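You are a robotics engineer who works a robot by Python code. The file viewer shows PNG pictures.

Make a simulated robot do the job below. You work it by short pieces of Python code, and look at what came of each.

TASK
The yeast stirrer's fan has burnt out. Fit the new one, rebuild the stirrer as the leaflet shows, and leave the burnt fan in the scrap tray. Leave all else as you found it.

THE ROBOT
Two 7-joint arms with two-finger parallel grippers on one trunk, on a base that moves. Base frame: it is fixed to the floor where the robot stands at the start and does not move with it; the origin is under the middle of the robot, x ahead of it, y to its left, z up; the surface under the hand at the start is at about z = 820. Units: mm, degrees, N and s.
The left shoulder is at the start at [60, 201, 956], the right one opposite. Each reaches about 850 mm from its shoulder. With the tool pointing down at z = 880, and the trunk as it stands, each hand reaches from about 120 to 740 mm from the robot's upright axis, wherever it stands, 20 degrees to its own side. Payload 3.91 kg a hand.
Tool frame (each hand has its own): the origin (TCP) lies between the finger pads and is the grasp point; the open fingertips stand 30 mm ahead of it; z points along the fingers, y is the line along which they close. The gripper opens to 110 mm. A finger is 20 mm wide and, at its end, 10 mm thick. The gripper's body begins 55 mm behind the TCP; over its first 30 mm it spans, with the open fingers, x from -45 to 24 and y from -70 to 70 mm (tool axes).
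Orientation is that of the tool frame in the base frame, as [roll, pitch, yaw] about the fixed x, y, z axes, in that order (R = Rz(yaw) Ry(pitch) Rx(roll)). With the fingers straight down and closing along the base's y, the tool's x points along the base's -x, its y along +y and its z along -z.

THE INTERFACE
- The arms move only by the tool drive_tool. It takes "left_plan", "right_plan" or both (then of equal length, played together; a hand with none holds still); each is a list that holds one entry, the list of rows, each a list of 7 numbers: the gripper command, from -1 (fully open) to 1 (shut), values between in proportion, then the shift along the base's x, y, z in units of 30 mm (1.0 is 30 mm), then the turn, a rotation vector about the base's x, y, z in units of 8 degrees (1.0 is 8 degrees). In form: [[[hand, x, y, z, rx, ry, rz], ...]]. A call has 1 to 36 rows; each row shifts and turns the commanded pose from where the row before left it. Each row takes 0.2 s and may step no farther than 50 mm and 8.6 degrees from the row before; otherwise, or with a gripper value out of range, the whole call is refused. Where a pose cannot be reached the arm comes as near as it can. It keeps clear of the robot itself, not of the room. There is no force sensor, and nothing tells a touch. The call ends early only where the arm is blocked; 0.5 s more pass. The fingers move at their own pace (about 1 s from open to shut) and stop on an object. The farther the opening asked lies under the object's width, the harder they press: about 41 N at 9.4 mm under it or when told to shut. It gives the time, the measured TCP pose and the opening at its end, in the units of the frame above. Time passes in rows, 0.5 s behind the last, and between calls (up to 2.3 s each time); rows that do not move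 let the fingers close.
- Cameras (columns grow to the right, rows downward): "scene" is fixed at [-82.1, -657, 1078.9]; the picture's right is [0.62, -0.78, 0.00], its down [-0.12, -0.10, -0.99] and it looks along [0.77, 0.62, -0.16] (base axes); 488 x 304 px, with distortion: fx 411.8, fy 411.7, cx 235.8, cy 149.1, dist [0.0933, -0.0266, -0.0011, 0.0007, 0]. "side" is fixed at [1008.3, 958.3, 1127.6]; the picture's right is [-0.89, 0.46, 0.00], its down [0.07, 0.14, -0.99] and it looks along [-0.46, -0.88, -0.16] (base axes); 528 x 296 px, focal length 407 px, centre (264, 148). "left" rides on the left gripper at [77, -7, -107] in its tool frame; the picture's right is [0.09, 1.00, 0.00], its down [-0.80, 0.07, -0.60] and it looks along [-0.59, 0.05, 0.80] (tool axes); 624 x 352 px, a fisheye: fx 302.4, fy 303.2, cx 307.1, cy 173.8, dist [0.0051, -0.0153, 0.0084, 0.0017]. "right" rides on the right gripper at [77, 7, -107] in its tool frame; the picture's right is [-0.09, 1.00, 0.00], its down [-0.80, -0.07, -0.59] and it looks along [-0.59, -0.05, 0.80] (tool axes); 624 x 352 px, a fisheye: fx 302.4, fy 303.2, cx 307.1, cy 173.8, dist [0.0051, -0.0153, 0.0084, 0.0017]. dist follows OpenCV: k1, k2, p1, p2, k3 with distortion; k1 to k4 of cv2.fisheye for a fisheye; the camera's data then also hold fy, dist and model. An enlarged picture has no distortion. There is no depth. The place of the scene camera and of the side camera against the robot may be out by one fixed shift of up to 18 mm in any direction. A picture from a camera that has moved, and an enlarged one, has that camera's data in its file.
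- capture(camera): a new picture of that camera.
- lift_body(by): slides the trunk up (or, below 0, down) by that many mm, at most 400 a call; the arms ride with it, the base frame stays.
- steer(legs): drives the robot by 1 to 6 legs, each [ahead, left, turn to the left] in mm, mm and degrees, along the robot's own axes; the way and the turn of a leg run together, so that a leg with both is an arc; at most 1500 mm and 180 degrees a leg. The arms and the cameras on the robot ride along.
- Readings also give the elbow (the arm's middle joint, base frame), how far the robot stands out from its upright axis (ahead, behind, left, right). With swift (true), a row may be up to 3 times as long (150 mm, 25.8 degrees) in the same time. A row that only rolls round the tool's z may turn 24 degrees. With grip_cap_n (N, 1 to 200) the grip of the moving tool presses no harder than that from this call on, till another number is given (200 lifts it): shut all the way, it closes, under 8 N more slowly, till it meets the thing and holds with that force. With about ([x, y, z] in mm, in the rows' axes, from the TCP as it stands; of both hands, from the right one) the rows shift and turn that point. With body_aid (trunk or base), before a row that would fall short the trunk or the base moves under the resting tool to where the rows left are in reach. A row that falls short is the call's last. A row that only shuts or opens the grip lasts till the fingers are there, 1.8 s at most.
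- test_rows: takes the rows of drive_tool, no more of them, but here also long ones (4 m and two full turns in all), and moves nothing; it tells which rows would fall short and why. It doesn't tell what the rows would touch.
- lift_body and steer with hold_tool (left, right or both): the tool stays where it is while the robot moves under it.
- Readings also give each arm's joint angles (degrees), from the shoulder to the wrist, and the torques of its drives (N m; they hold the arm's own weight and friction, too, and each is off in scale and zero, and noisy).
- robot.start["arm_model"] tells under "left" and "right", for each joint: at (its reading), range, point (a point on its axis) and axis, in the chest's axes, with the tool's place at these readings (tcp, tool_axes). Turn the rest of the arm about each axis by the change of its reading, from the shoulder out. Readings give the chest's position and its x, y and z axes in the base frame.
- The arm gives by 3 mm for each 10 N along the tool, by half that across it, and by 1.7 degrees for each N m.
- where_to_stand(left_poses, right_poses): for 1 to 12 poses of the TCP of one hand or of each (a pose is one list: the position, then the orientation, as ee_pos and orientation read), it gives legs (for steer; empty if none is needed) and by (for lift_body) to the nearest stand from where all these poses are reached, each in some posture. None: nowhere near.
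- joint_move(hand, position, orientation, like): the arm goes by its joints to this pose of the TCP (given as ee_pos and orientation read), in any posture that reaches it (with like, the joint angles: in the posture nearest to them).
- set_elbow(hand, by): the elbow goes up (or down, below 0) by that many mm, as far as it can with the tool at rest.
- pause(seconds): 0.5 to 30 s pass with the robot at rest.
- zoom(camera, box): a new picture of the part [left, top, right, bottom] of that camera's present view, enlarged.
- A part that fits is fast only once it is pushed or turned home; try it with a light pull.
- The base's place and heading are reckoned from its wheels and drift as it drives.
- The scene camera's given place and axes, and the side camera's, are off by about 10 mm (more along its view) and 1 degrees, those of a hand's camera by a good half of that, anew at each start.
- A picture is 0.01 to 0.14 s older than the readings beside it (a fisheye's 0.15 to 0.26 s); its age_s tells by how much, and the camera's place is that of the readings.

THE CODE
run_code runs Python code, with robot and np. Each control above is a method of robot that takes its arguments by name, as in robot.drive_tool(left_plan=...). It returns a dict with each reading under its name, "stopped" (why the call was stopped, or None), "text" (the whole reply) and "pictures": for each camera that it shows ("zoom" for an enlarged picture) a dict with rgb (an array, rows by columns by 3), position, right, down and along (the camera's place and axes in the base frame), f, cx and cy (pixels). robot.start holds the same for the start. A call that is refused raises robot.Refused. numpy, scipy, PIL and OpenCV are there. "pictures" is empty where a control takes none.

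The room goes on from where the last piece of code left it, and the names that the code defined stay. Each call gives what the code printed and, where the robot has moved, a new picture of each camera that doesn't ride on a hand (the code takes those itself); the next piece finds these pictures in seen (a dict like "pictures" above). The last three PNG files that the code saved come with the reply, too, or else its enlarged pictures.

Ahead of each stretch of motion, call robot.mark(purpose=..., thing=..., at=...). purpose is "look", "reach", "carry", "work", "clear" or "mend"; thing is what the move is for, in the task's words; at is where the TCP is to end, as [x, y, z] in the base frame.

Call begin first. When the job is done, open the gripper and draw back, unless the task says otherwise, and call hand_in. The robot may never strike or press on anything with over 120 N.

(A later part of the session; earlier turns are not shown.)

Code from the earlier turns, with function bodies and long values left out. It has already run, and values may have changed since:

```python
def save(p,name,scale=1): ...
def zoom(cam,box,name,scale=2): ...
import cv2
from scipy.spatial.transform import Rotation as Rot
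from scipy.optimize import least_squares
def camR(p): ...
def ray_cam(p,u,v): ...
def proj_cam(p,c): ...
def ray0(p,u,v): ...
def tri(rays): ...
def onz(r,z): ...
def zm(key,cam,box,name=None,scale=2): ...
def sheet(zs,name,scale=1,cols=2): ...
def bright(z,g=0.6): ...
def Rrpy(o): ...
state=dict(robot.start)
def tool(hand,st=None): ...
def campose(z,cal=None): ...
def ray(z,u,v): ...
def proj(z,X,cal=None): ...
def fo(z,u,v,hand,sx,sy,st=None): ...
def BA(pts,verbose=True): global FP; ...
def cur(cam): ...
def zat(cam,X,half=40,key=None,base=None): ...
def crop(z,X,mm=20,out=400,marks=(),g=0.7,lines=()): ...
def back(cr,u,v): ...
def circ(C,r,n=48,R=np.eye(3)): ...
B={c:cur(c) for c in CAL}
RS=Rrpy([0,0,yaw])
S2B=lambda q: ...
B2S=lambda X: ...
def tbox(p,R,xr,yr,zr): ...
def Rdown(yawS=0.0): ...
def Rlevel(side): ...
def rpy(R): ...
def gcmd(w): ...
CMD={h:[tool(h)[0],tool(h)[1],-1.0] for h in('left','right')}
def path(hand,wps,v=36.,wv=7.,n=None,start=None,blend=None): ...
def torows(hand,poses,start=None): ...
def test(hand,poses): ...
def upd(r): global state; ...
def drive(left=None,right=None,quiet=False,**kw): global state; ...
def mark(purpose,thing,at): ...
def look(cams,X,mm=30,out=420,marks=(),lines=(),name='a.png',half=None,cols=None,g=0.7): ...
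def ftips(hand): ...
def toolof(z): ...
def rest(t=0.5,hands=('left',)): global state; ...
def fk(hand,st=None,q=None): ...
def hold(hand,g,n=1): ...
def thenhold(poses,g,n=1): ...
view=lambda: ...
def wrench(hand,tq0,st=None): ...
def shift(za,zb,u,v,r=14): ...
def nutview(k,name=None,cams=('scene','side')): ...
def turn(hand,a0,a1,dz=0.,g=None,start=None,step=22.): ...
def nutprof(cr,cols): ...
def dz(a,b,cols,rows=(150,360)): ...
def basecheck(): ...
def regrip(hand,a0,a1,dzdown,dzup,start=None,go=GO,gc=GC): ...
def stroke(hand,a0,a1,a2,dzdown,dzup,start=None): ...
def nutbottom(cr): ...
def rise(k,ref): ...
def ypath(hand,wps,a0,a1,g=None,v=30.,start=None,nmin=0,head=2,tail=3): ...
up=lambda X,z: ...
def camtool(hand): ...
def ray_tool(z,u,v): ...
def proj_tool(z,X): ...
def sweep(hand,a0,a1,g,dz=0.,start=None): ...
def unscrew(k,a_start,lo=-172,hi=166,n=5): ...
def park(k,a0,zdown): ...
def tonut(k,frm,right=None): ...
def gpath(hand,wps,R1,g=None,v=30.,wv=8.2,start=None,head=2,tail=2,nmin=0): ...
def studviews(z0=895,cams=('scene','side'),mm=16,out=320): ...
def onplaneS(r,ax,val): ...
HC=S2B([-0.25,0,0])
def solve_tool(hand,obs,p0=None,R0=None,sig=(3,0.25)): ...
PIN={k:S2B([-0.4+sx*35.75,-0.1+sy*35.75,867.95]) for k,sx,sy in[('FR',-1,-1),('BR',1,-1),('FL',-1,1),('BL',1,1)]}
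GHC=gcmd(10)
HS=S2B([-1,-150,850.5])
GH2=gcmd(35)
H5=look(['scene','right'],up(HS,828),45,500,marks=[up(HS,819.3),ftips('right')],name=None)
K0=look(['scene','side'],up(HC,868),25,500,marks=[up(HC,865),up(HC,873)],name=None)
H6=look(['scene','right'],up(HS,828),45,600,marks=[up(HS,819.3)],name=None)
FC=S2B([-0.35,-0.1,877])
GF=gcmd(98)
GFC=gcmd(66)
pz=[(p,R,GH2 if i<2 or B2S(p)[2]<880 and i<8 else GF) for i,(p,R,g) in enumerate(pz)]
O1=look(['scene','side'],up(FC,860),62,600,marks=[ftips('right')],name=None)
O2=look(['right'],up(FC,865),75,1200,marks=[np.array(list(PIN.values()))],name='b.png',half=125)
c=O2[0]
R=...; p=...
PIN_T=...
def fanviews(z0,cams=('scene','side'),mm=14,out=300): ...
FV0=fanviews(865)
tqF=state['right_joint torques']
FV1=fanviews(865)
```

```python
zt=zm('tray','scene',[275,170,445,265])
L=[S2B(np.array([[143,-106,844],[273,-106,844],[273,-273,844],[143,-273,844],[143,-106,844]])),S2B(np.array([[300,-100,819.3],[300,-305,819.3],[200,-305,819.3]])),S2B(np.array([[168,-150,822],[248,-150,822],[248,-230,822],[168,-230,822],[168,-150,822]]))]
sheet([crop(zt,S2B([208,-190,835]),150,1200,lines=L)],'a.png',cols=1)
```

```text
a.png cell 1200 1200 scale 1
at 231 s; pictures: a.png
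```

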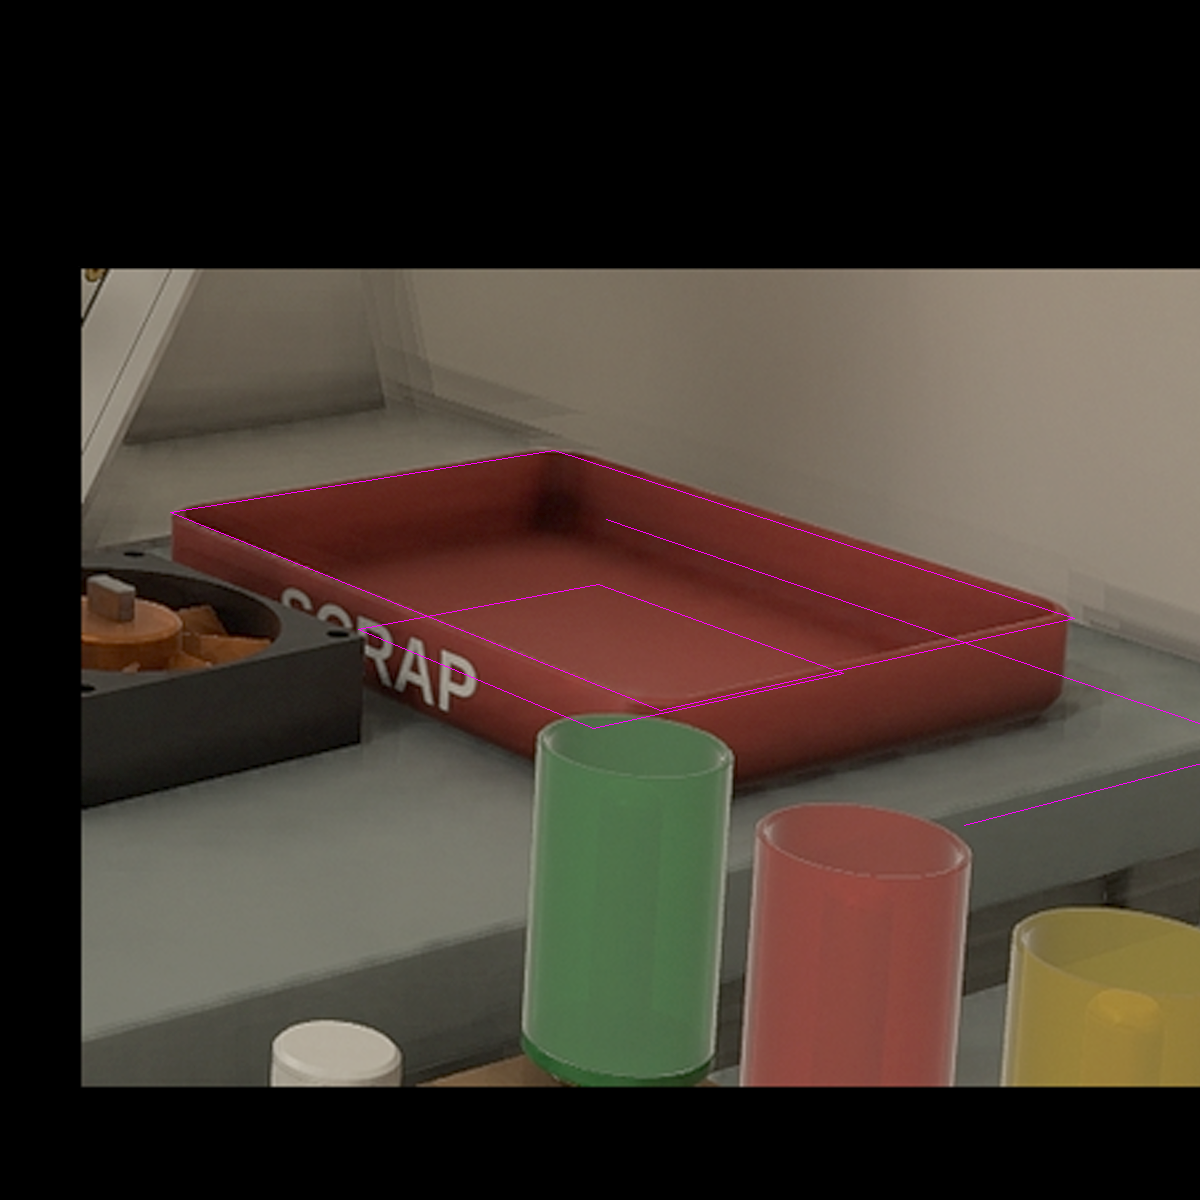

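```python
CMD['right'][0]=CMD['right'][0]+np.array([1.1,0.6,-0.4])@RS.T
FL_=S2B([-0.2,0.7,0])
TR=S2B([206,-189,859])
mark('work','burnt fan',up(FL_,912))
r=drive(right=path('right',[(up(FL_,890),None,None),(up(FL_,909),None,None)],v=7));print(wrench('right',tqF))
O5=look(['scene','side'],up(FC,870),55,800,name=None);O5b=look(['right'],up(FC,897),75,1200,name=None,half=125);FV2=fanviews(870)
FAN_UP=[CMD['right'][0].copy(),CMD['right'][1].copy()]
sheet(FV2,'b.png',cols=4)
mark('carry','burnt fan',TR)
pz=ypath('right',[up(FL_,955),up(S2B([70,-110,0]),950),up(TR,915),up(TR,865)],90,0,v=30,head=4,tail=3)
t=robot.test_rows(right_plan=[torows('right',pz)]);print(t['text'],len(pz))
print([(B2S(p).round(),round(float(np.degrees(Rot.from_matrix(R@Rdown().T).as_rotvec()[2])))) for p,R,g in pz])
```

```text
right t 232.4 S [  1.45   0.73 909.1 ] errS [1.65 0.03 0.1 ] rotS [0.2  0.4  0.02] w 80.2 
  q [-14.0, 35.5, 5.9, 84.9, -23.8, 68.5, -38.7] tq [-5.74, -12.05, 2.61, -8.4, 0.08, 0.09, -0.06]
[-2.42 -0.84  0.17  0.16  0.07  0.04]
b.png cell 300 300 scale 1
every row is in reach 19
[(array([ -0.,   1., 915.]), 90), (array([ -0.,   1., 925.]), 90), (array([ -0.,   1., 939.]), 90), (array([  5.,  -7., 953.]), 90), (array([ 16., -25., 954.]), 82), (array([ 29., -45., 953.]), 75), (array([ 43., -67., 952.]), 67), (array([ 57., -89., 951.]), 60), (array([  74., -111.,  949.]), 52), (array([  97., -126.,  943.]), 45), (array([ 121., -140.,  937.]), 37), (array([ 144., -153.,  931.]), 30), (array([ 165., -165.,  925.]), 22), (array([ 185., -177.,  920.]), 15), (array([ 202., -186.,  912.]), 7), (array([ 206., -189.,  895.]), 0), (array([ 206., -189.,  881.]), 0), (array([ 206., -189.,  871.]), 0), (array([ 206., -189.,  865.]), 0)]
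at 232 s; pictures: scene, side, b.png
```

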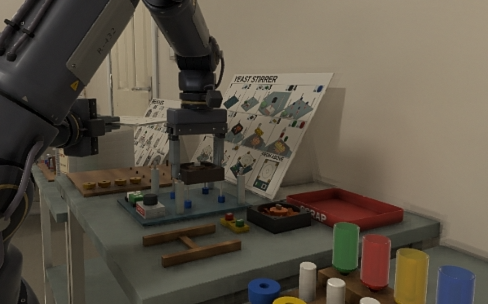

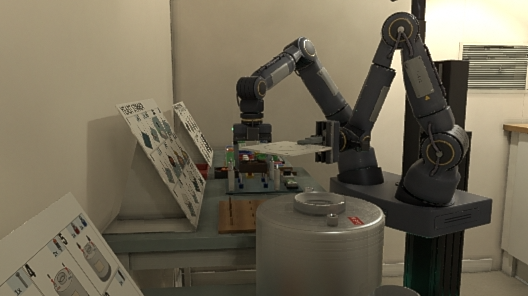

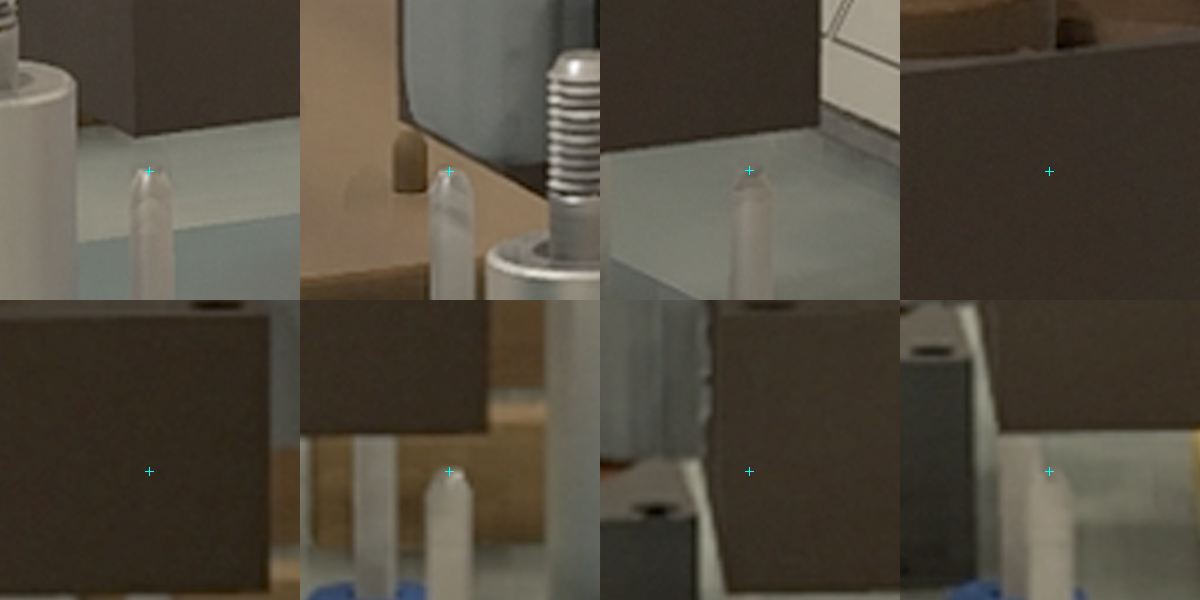

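```python
r=drive(right=pz);tqT=state['right_joint torques']
T1=look(['scene','right'],up(TR,840),95,640,name='a.png')
```

```text
right t 236.6 S [ 205.28 -189.77  865.7 ] errS [-0.72 -0.77  0.7 ] rotS [ 0.1  -0.3   0.12] w 80.2 
  q [5.5, 51.4, -13.4, 48.3, -9.4, 76.1, 9.9] tq [-7.76, -16.09, 0.99, -9.77, 0.06, 0.09, -0.07]
Traceback (most recent call last):
  File "code62", line 3, in <module>
    T1=look(['scene','right'],up(TR,840),95,640,name='a.png')
  File "code15", line 31, in look
    z=zat(c,X,hf,base=b);z['st']=dict(state);cs.append(crop(z,X,mm,out,marks=marks,lines=lines,g=g))
  File "code10", line 8, in zat
    return zm(key or 'tmp',cam,[u-hw,v-hh,u+hw,v+hh])
  File "code7", line 4, in zm
    res=robot.zoom(camera=cam,box=[float(b) for b in box]); z=res['pictures']['zoom']; z['cam']=cam; z['res']={k:v for k,v in res.items() if k!='pictures'}
Refused: -114.77954320063577 is not a number from 0 to 352
at 237 s; pictures: scene, side, 462_zoom.png
```

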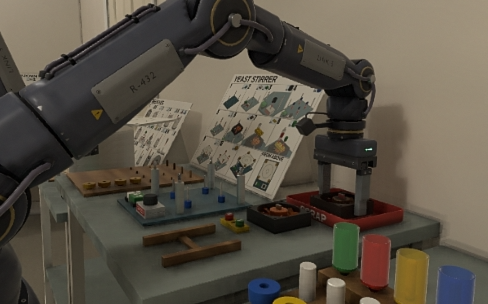

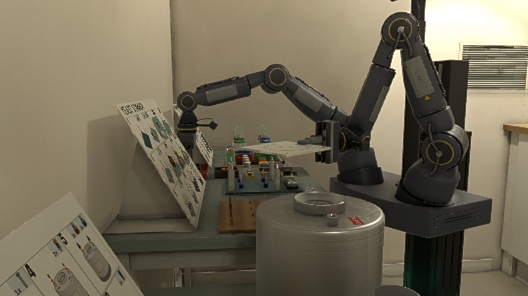

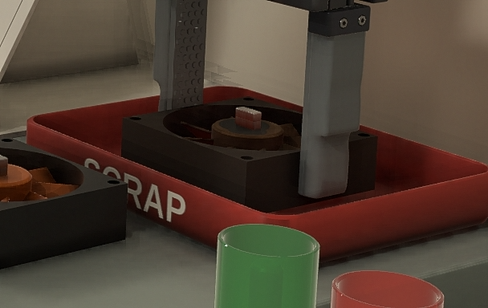

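```python
pz=path('right',[(up(TR,857.7),None,None)],n=3);pz=thenhold(pz,GFC)
r=drive(right=pz);print(wrench('right',tqT))
T1=look(['scene'],up(TR,840),75,500,name=None)
r=drive(right=hold('right',GF))
T2=look(['scene'],up(TR,840),75,500,name=None)
NF=S2B([78.6,-168.6,856.2]);NYAW=2.45
mark('reach','new fan',NF)
pz=ypath('right',[up(TR,900),up(NF,900),up(NF,864)],0,NYAW,v=26,head=2,tail=2)
r=drive(right=pz)
N1=look(['right'],up(NF,844.3),75,1200,name='b.png',half=125)
sheet(T1+T2+look(['scene'],S2B([140,-180,840]),120,500,name=None),'a.png',cols=3)
```

```text
right t 237.6 S [ 207.08 -188.09  860.9 ] errS [1.08 0.91 3.2 ] rotS [ 0.3  -0.1   0.12] w 80.2 
  q [5.7, 52.1, -13.2, 48.0, -9.1, 75.8, 9.8] tq [-6.53, -14.26, 0.96, -6.57, 0.1, -0.15, -0.01]
[-6.17 -1.21 -6.05  0.33 -1.37 -0.05]
right t 238.4 S [ 207.03 -187.68  857.8 ] errS [1.03 1.32 0.1 ] rotS [0.4  0.   0.32] w 98.2 
  q [5.8, 52.2, -13.1, 48.1, -9.1, 75.6, 9.7] tq [-7.98, -16.53, 0.86, -8.7, 0.0, -0.03, 0.0]
right t 241.3 S [  78.89 -168.33  865.6 ] errS [0.29 0.27 1.6 ] rotS [0.1  0.   0.17] w 98.2 
  q [-4.3, 32.5, -14.7, 86.3, -13.8, 59.8, 17.7] tq [-6.22, -11.48, 1.52, -8.25, 0.02, -0.07, 0.02]
b.png cell 1200 1200 scale 1
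a.png cell 500 500 scale 1
at 241 s; pictures: scene, side, b.png, a.png
```

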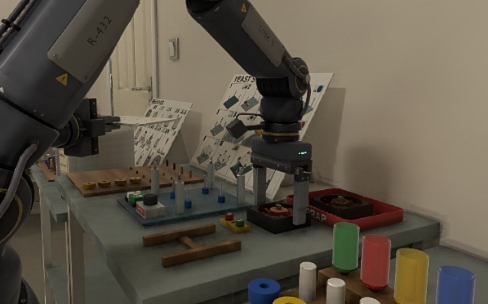

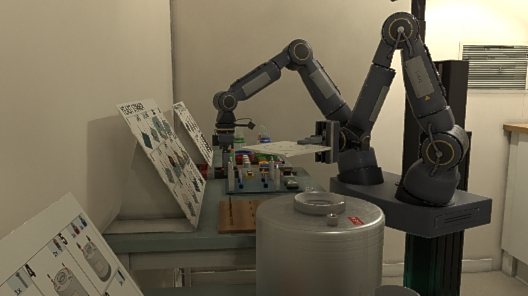

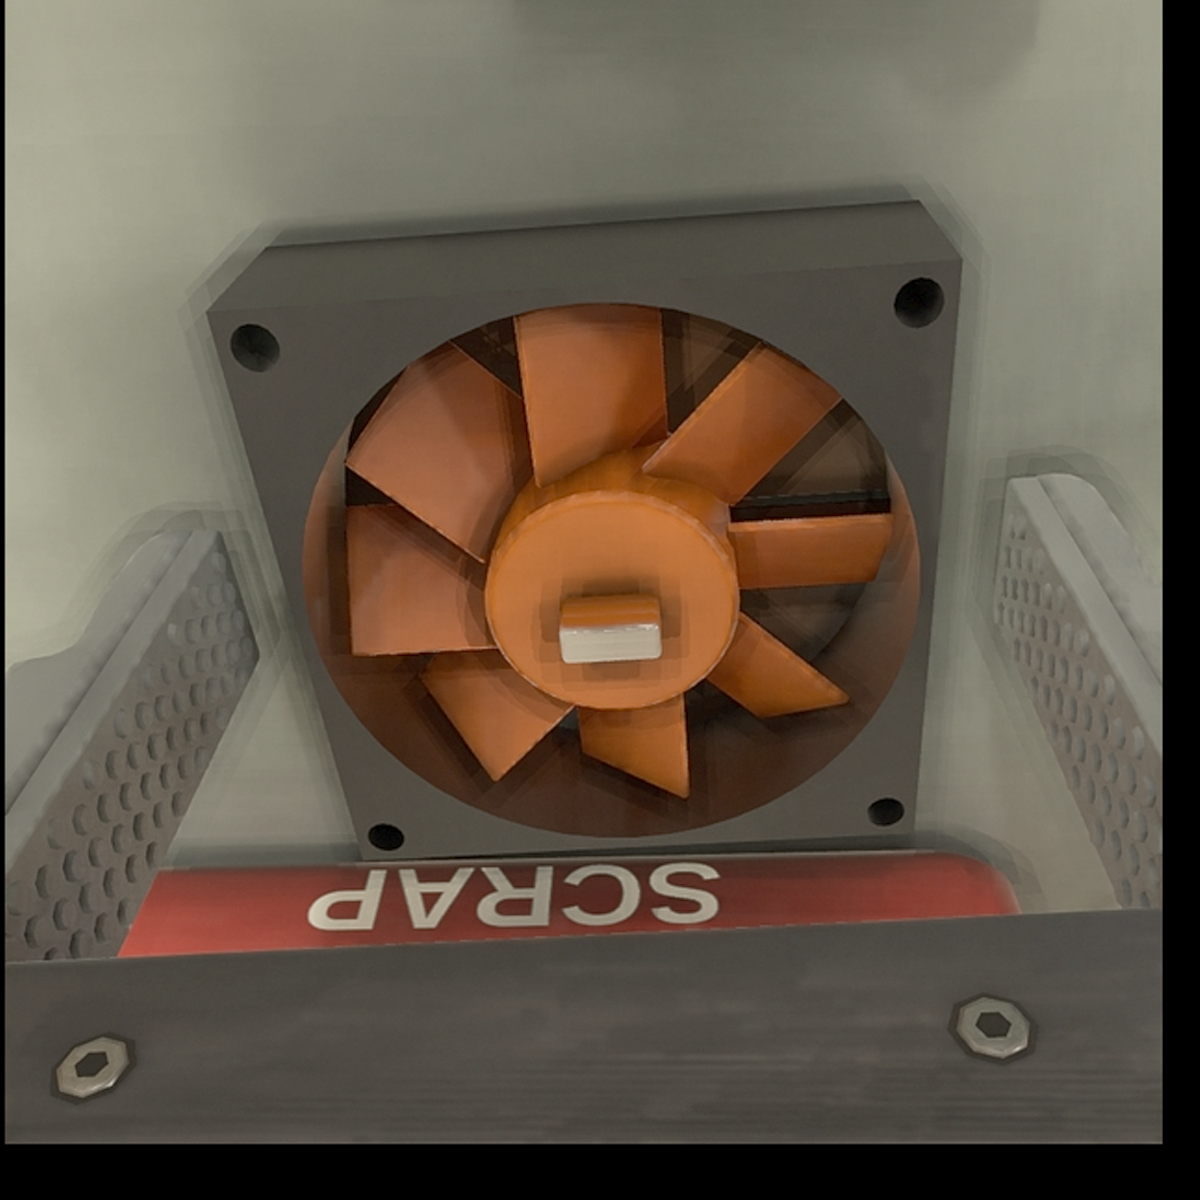

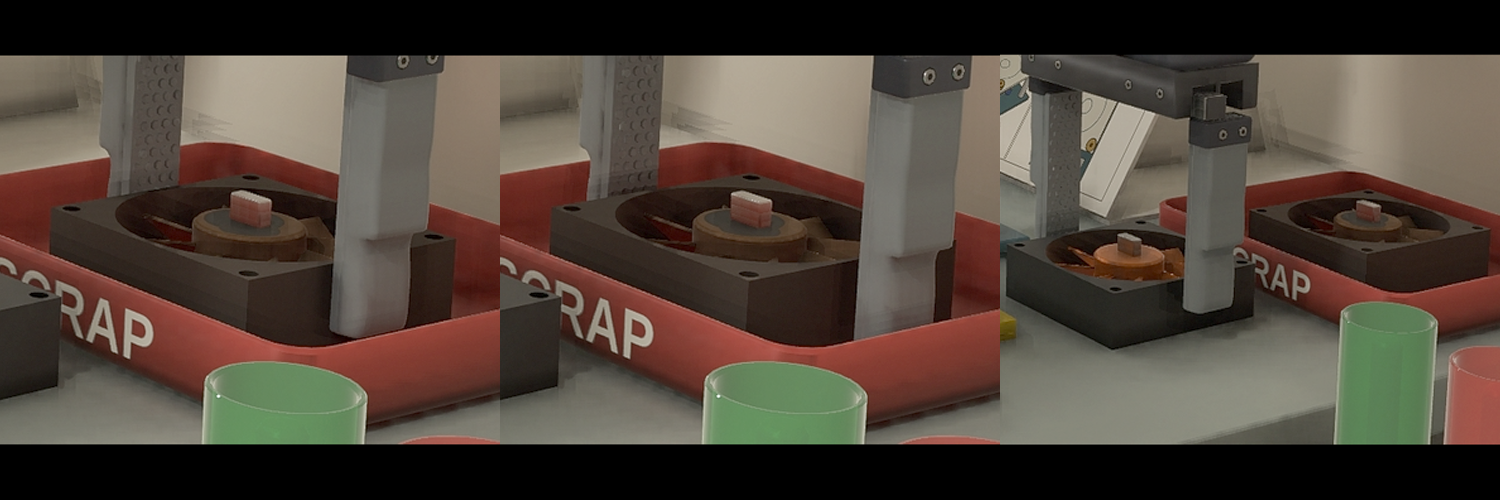

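```python
def fit_sq(cr,uvs,h=35.75):
    """uvs: near-left, near-right, far-left, far-right in the picture -> x,y,z,yaw in the tool frame"""
    loc=np.array([[h,-h,0],[h,h,0],[-h,-h,0],[-h,h,0]]);ob=np.array([back(cr,*uv)[1:] for uv in uvs]);z=cr['z']
    f=lambda x:((proj_tool(z,loc@Rrpy([0,0,x[3]]).T+x[:3])-ob)*150/z['f']).ravel()
    s=least_squares(f,[0,0,15,0]);print('in tool',s.x,'res',np.round(s.fun,2));return s.x
def darkc(cr,u,v,r=32):
    g=cv2.cvtColor(cr['rgb'],cv2.COLOR_RGB2GRAY).astype(float);a=g[v-r:v+r,u-r:u+r];bg=np.median(np.r_[a[0],a[-1],a[:,0],a[:,-1]]);m=(a<bg*0.8).astype(np.uint8)
    n,lab,st,ce=cv2.connectedComponentsWithStats(m);i=1+np.argmin(np.linalg.norm(ce[1:]-r,axis=1)+1000*(st[1:,4]<100))
    hull=cv2.convexHull(np.argwhere(lab==i)[:,::-1].astype(np.int32));M=cv2.moments(hull)
    return (u-r+M['m10']/M['m00']+.5,v-r+M['m01']/M['m00']+.5)
uv=[darkc(N1[0],*a) for a in[(255,347),(919,302),(386,836),(885,812)]];print(np.round(uv,1))
xn=fit_sq(N1[0],uv)
sheet([O5b[0]],'a.png',cols=1)
```

```text
[[254.9 347.6]
 [919.1 302.6]
 [386.1 837.3]
 [886.1 812.1]]
in tool [-0.28 -0.23 20.62  0.25] res [ 0.02  0.01 -0.   -0.03 -0.    0.   -0.02  0.02]
a.png cell 1200 1200 scale 1
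at 241 s; pictures: a.png
```

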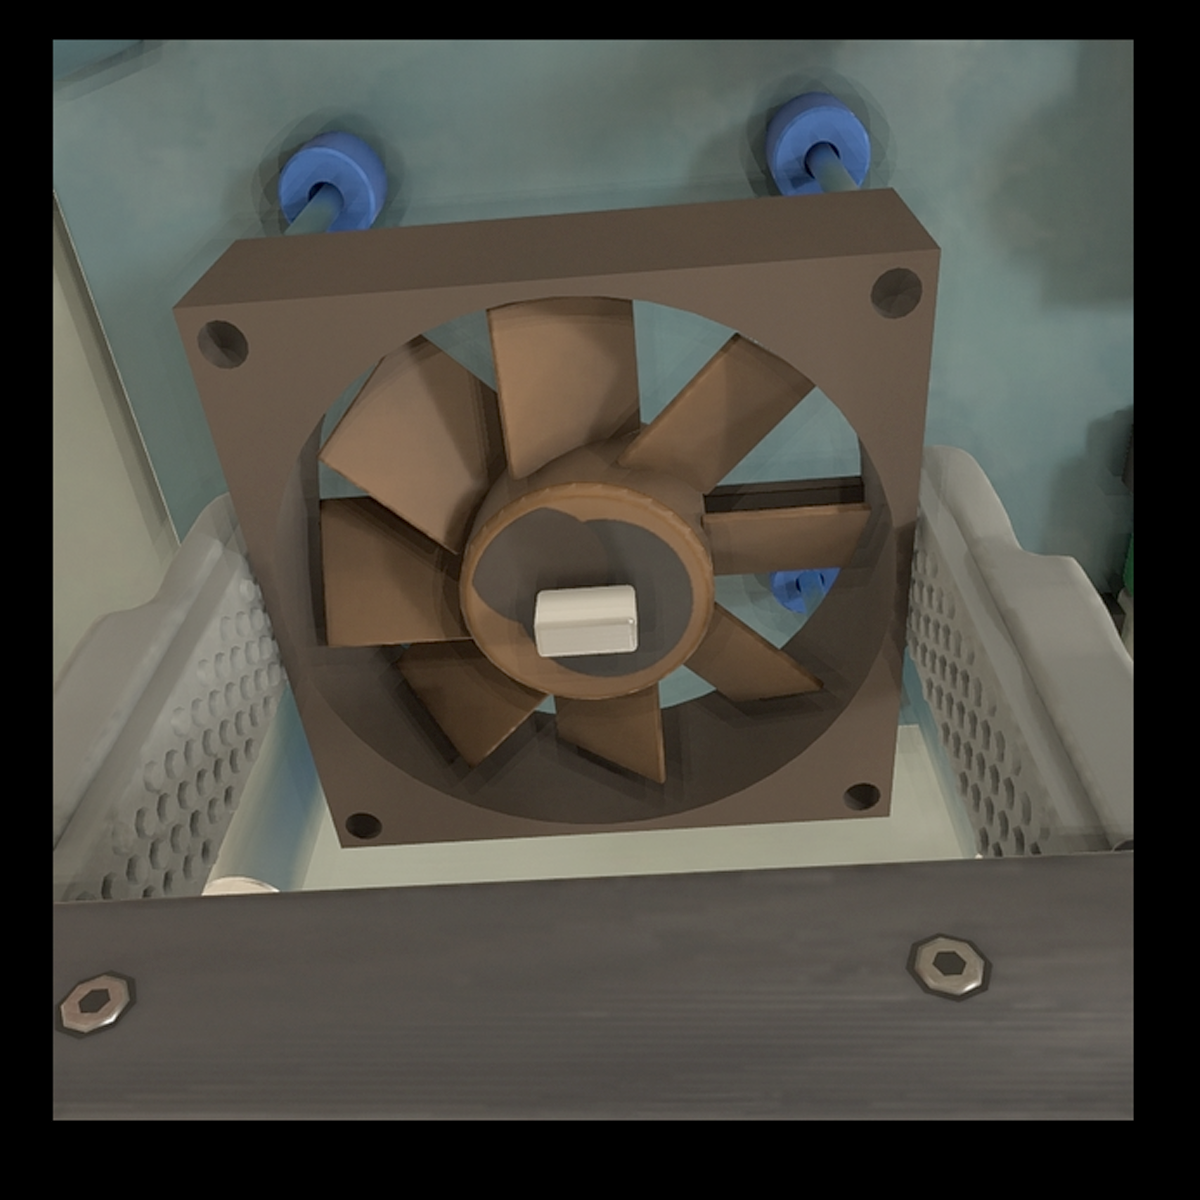

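```python
xo=fit_sq(O5b[0],[darkc(O5b[0],*a) for a in[(223,343),(896,293),(363,826),(862,796)]])
pz=path('right',[(CMD['right'][0]+[0,0,-8.8],None,None)],n=3);pz=thenhold(pz,GF);pz=thenhold(pz,GFC)
r=drive(right=pz)
FI=S2B([-0.6,-0.2,0])
mark('carry','new fan',up(FI,877))
pz=ypath('right',[up(NF,905),up(S2B([55,-135,0]),952),up(FI,952),up(FI,910)],NYAW,90,v=26,head=3,tail=5)
print([(B2S(p).round(),round(float(np.degrees(Rot.from_matrix(R@Rdown().T).as_rotvec()[2])))) for p,R,g in pz])
test('right',pz)
```

```text
in tool [ 0.78  0.02 11.64 -0.27] res [ 0.07 -0.14 -0.34 -0.14  0.19 -0.34  0.19  0.7 ]
right t 242.8 S [  78.52 -167.4   855.  ] errS [-0.08  1.2  -0.2 ] rotS [0.1  0.1  0.17] w 80.1 
  q [-3.8, 33.4, -14.8, 86.9, -13.7, 58.3, 17.6] tq [-6.23, -11.57, 1.35, -8.15, -0.02, 0.04, 0.03]
[(array([  79., -169.,  859.]), 2), (array([  79., -169.,  867.]), 2), (array([  79., -169.,  879.]), 2), (array([  78., -168.,  893.]), 10), (array([  76., -165.,  908.]), 18), (array([  70., -156.,  923.]), 26), (array([  62., -145.,  938.]), 34), (array([  54., -131.,  950.]), 42), (array([  45., -111.,  952.]), 50), (array([ 37., -91., 952.]), 58), (array([ 29., -71., 952.]), 66), (array([ 21., -52., 952.]), 74), (array([ 13., -34., 952.]), 82), (array([  6., -17., 952.]), 90), (array([  1.,  -3., 947.]), 90), (array([ -1.,  -0., 933.]), 90), (array([ -1.,  -0., 922.]), 90), (array([ -1.,  -0., 914.]), 90), (array([ -1.,  -0., 910.]), 90)]
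every row is in reach
at 243 s; pictures: scene, side
```

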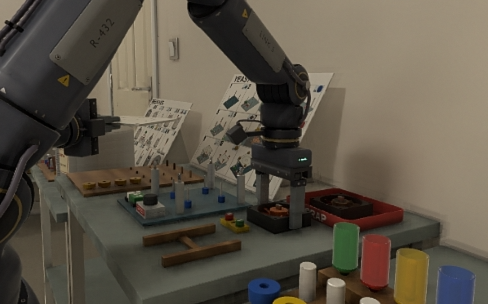

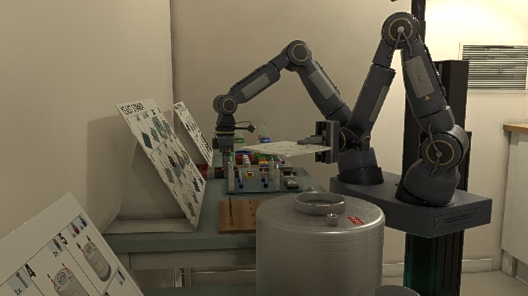

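```python
r=drive(right=pz);tqF=state['right_joint torques']
N2=look(['right'],up(FC,897),75,1200,name='a.png',half=125)
FV3=fanviews(870);sheet(FV2+FV3,'b.png',cols=4)
```

```text
right t 247.1 S [ -1.54   1.48 911.1 ] errS [-0.94  1.68  1.1 ] rotS [-0.    0.4   0.12] w 80.1 
  q [-14.0, 35.2, 6.2, 85.4, -23.9, 68.6, -38.5] tq [-6.48, -11.33, 2.78, -8.85, 0.0, 0.04, 0.0]
a.png cell 1200 1200 scale 1
b.png cell 300 300 scale 1
at 247 s; pictures: scene, side, a.png, b.png
```

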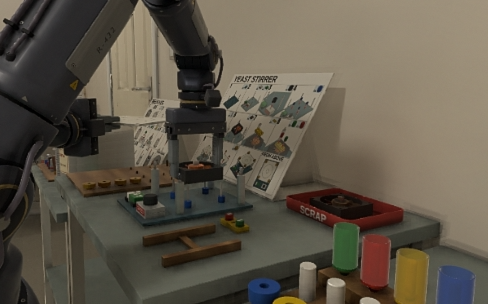

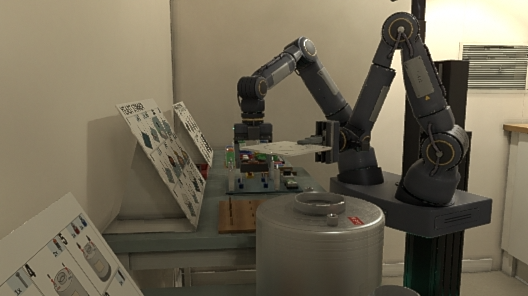

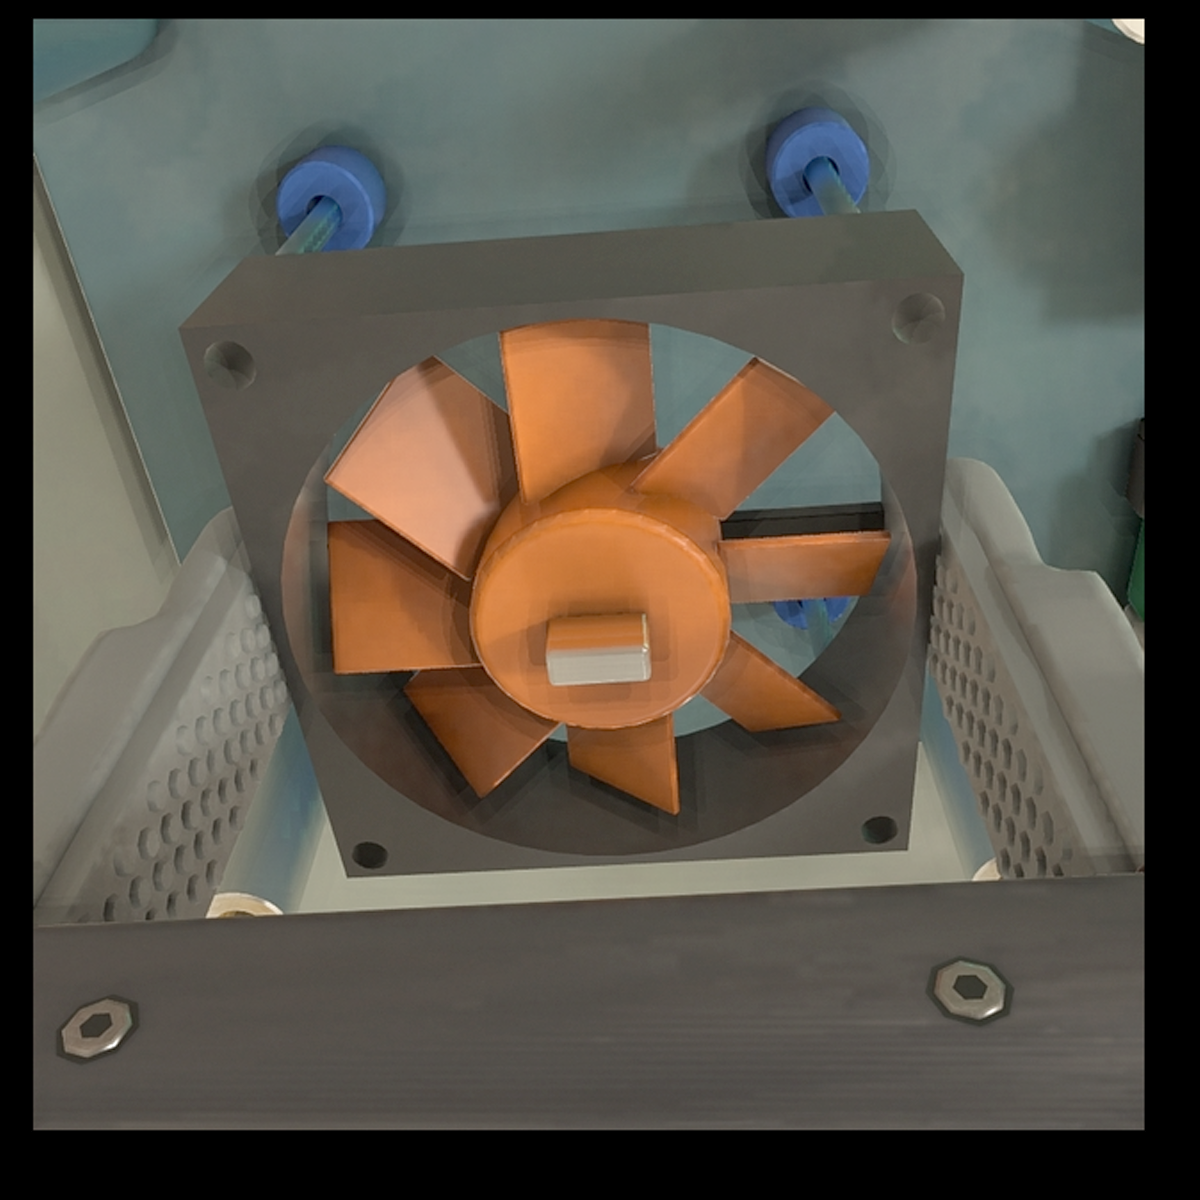

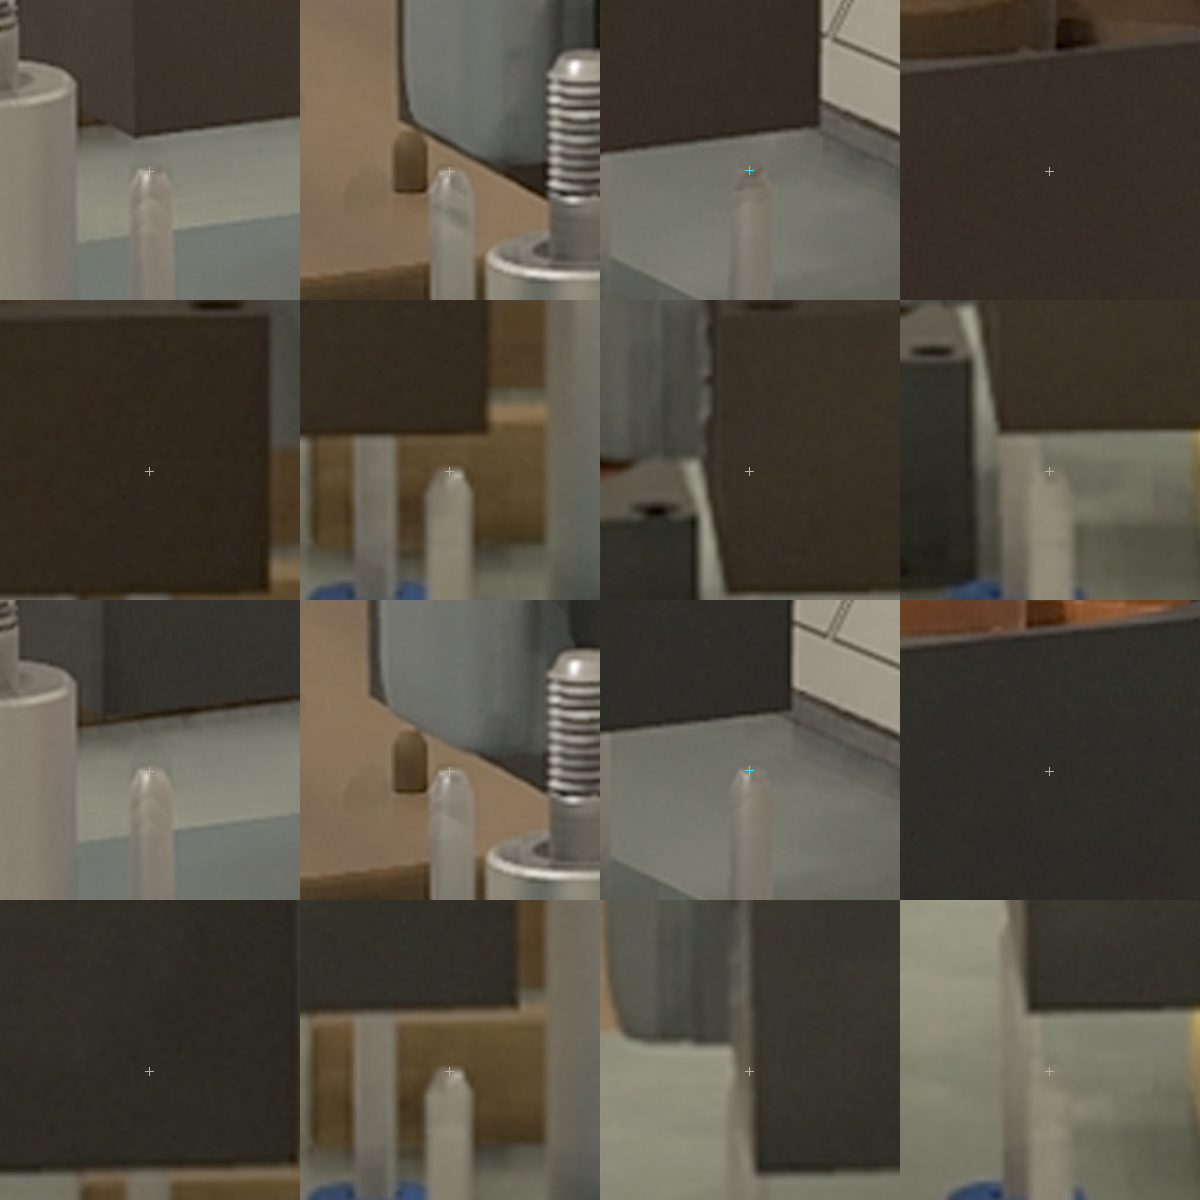

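```python
def fit_box(obs,x0):
    def f(x):
        R=RS@Rrpy([0,0,x[3]]);c=S2B(x[:3]);r=[]
        for (z,u,v),loc in obs:
            X=c+R@np.array(loc,float);r+=list((proj(z,X)[0]-[u,v])*np.linalg.norm(X-campose(z)[0])/z['f'])
        return np.array(r)
    s=least_squares(f,x0);print(s.x,'res',np.round(s.fun,2));return s.x
FRc,FLc,BRc,BLc=(-40,-40,0),(-40,40,0),(40,-40,0),(40,40,0)
x_seat=fit_box([(back(FV0[0],129,162),FRc),(back(FV0[2],212,154),BRc),(back(FV0[5],196,161),FLc),(back(FV0[7],105,160),BLc)],[0,0,865,0])
x_old=fit_box([(back(FV2[0],135,135),FRc),(back(FV2[1],99,118),FLc),(back(FV2[2],219,126),BRc),(back(FV2[5],188,132),FLc),(back(FV2[7],100,130),BLc)],[0,0,872,0])
x_new=fit_box([(back(FV3[0],104,115),FRc),(back(FV3[1],70,95),FLc),(back(FV3[2],191,109),BRc),(back(FV3[5],219,107),FLc),(back(FV3[7],129,110),BLc)],[0,0,872,0])
xh=fit_sq(N2[0],[(230,365),(918,319),(370,855),(879,830)])
xo=fit_sq(O5b[0],[(223,343),(896,293),(363,826),(862,796)])
# hand pose from the two near blue spacers, relative to the old-fan picture
for nm,cr,uv in[('old',O5b[0],[(329,199),(821,160)]),('new',N2[0],[(328,213),(821,175)])]:
    for (u,v) in uv: print(nm,onz(ray_tool(*back(cr,u,v)),(872.2 if nm=='old' else 874.2)+25+(xo if nm=='old' else xh)[2]-840))
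```

```text
[ -0.06   0.42 865.06   0.08] res [-0.09  0.17  0.08 -0.15  0.15 -0.16 -0.17  0.15]
[  0.39  -0.29 872.69  -0.04] res [-0.07  0.16 -0.09 -0.16  0.15  0.01  0.29 -0.18 -0.31  0.17]
[ -2.44  -0.06 874.83  -0.17] res [-0.07  0.17 -0.14  0.09  0.13 -0.2   0.17  0.05 -0.27 -0.11]
in tool [-0.33 -0.02 10.35  0.24] res [ 0.    0.02 -0.   -0.01 -0.01 -0.03  0.01  0.02]
in tool [ 0.92  0.   11.18 -0.18] res [-0.03  0.01 -0.05 -0.06  0.11 -0.17 -0.    0.23]
old [ 37.27 -36.43  68.38]
old [37.39 35.79 68.38]
new [ 36.13 -38.12  69.55]
new [36.13 33.46 69.55]
at 247 s; pictures: none, as the robot has not moved
```

```python
def rel(hand,dS,dyaw=0.,n=2,g=None):
    p,R,g0=CMD[hand];return path(hand,[(p+np.array(dS,float)@RS.T,Rrpy([0,0,dyaw])@R,g)],n=n)
r=drive(right=rel('right',[2.0,0,-4.8],0.15))
FV4=fanviews(870);sheet(FV2+FV4,'b.png',cols=4)
```

```text
right t 247.8 S [  0.79  -0.07 905.6 ] errS [-0.61  0.13  0.4 ] rotS [-0.    0.4  -0.03] w 80.1 
  q [-13.7, 35.7, 6.0, 85.5, -24.1, 67.9, -38.7] tq [-5.95, -12.5, 2.41, -8.23, -0.06, -0.1, 0.03]
b.png cell 300 300 scale 1
at 248 s; pictures: scene, side, b.png
```

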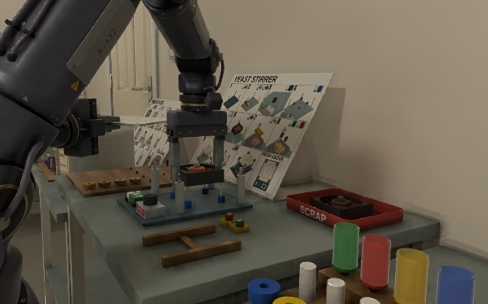

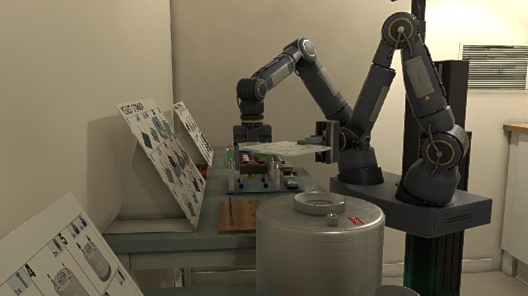

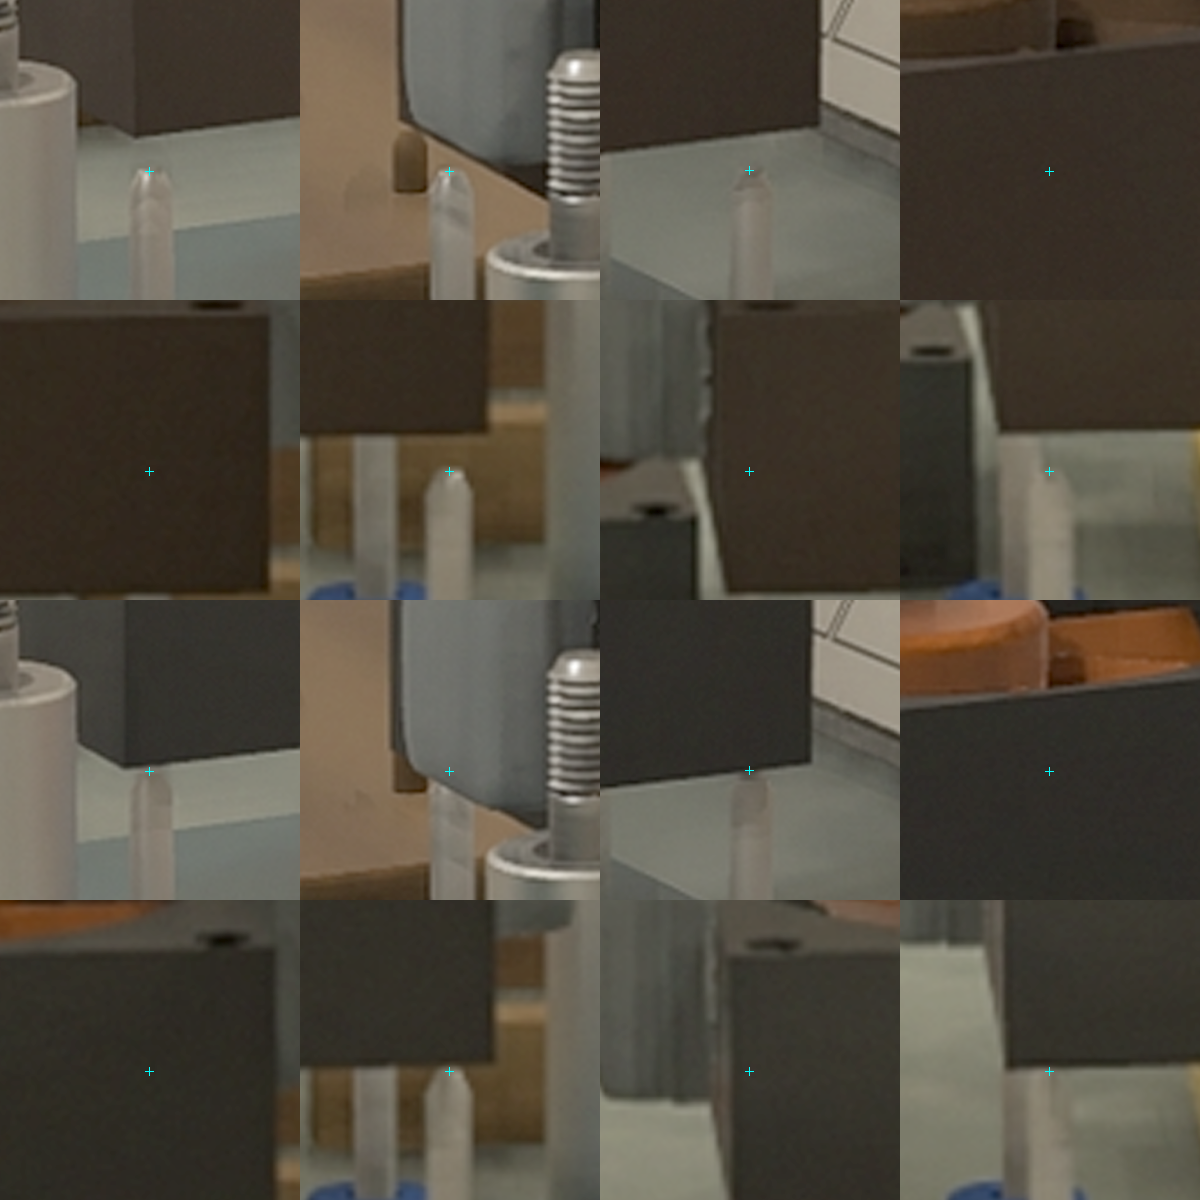

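```python
x_new=fit_box([(back(FV4[0],126,168),FRc),(back(FV4[1],91,150),FLc),(back(FV4[2],211,161),BRc),(back(FV4[5],195,161),FLc),(back(FV4[7],106,166),BLc)],[0,0,872,0])
tqF=state['right_joint torques']
mark('work','new fan',up(FI,875))
r=drive(right=rel('right',[0,0,-7],n=3));f=wrench('right',tqF);print(f)
a=look(['scene','side'],up(FC,858),62,500,name=None)
if f[2]>-5 and tool('right')[0][2]-CMD['right'][0][2]<2.5:
    r=drive(right=rel('right',[0,0,-(x_new[2]-7-840)-3.0],n=6));print(wrench('right',tqF))
b=look(['scene','side'],up(FC,858),62,500,name=None);sheet(a+b,'a.png',cols=2)
FV5=fanviews(865);sheet(FV0+FV5,'b.png',cols=4)
```

```text
[ -0.32  -0.12 869.6   -0.16] res [-0.05  0.18  0.01 -0.08  0.13 -0.15  0.29  0.19 -0.2  -0.13]
right t 248.7 S [  1.11  -0.05 897.5 ] errS [-0.29  0.15 -0.7 ] rotS [ 0.1   0.4  -0.03] w 80.1 
  q [-13.4, 36.2, 5.9, 86.0, -24.2, 66.8, -38.7] tq [-5.42, -12.42, 2.55, -7.89, -0.07, -0.12, -0.03]
[-0.3  -0.97 -0.74  0.23 -0.04  0.06]
right t 250.1 S [  0.93   0.95 876.9 ] errS [-0.47  1.15  4.3 ] rotS [-0.    0.1  -0.13] w 80.1 
  q [-13.1, 37.9, 5.3, 87.7, -25.2, 63.2, -37.7] tq [-5.94, -9.43, 2.01, -6.05, 0.01, -0.39, 0.04]
[-1.87  1.04 -7.53  0.04 -0.48 -0.  ]
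a.png cell 500 500 scale 1
b.png cell 300 300 scale 1
at 250 s; pictures: scene, side, a.png, b.png
```

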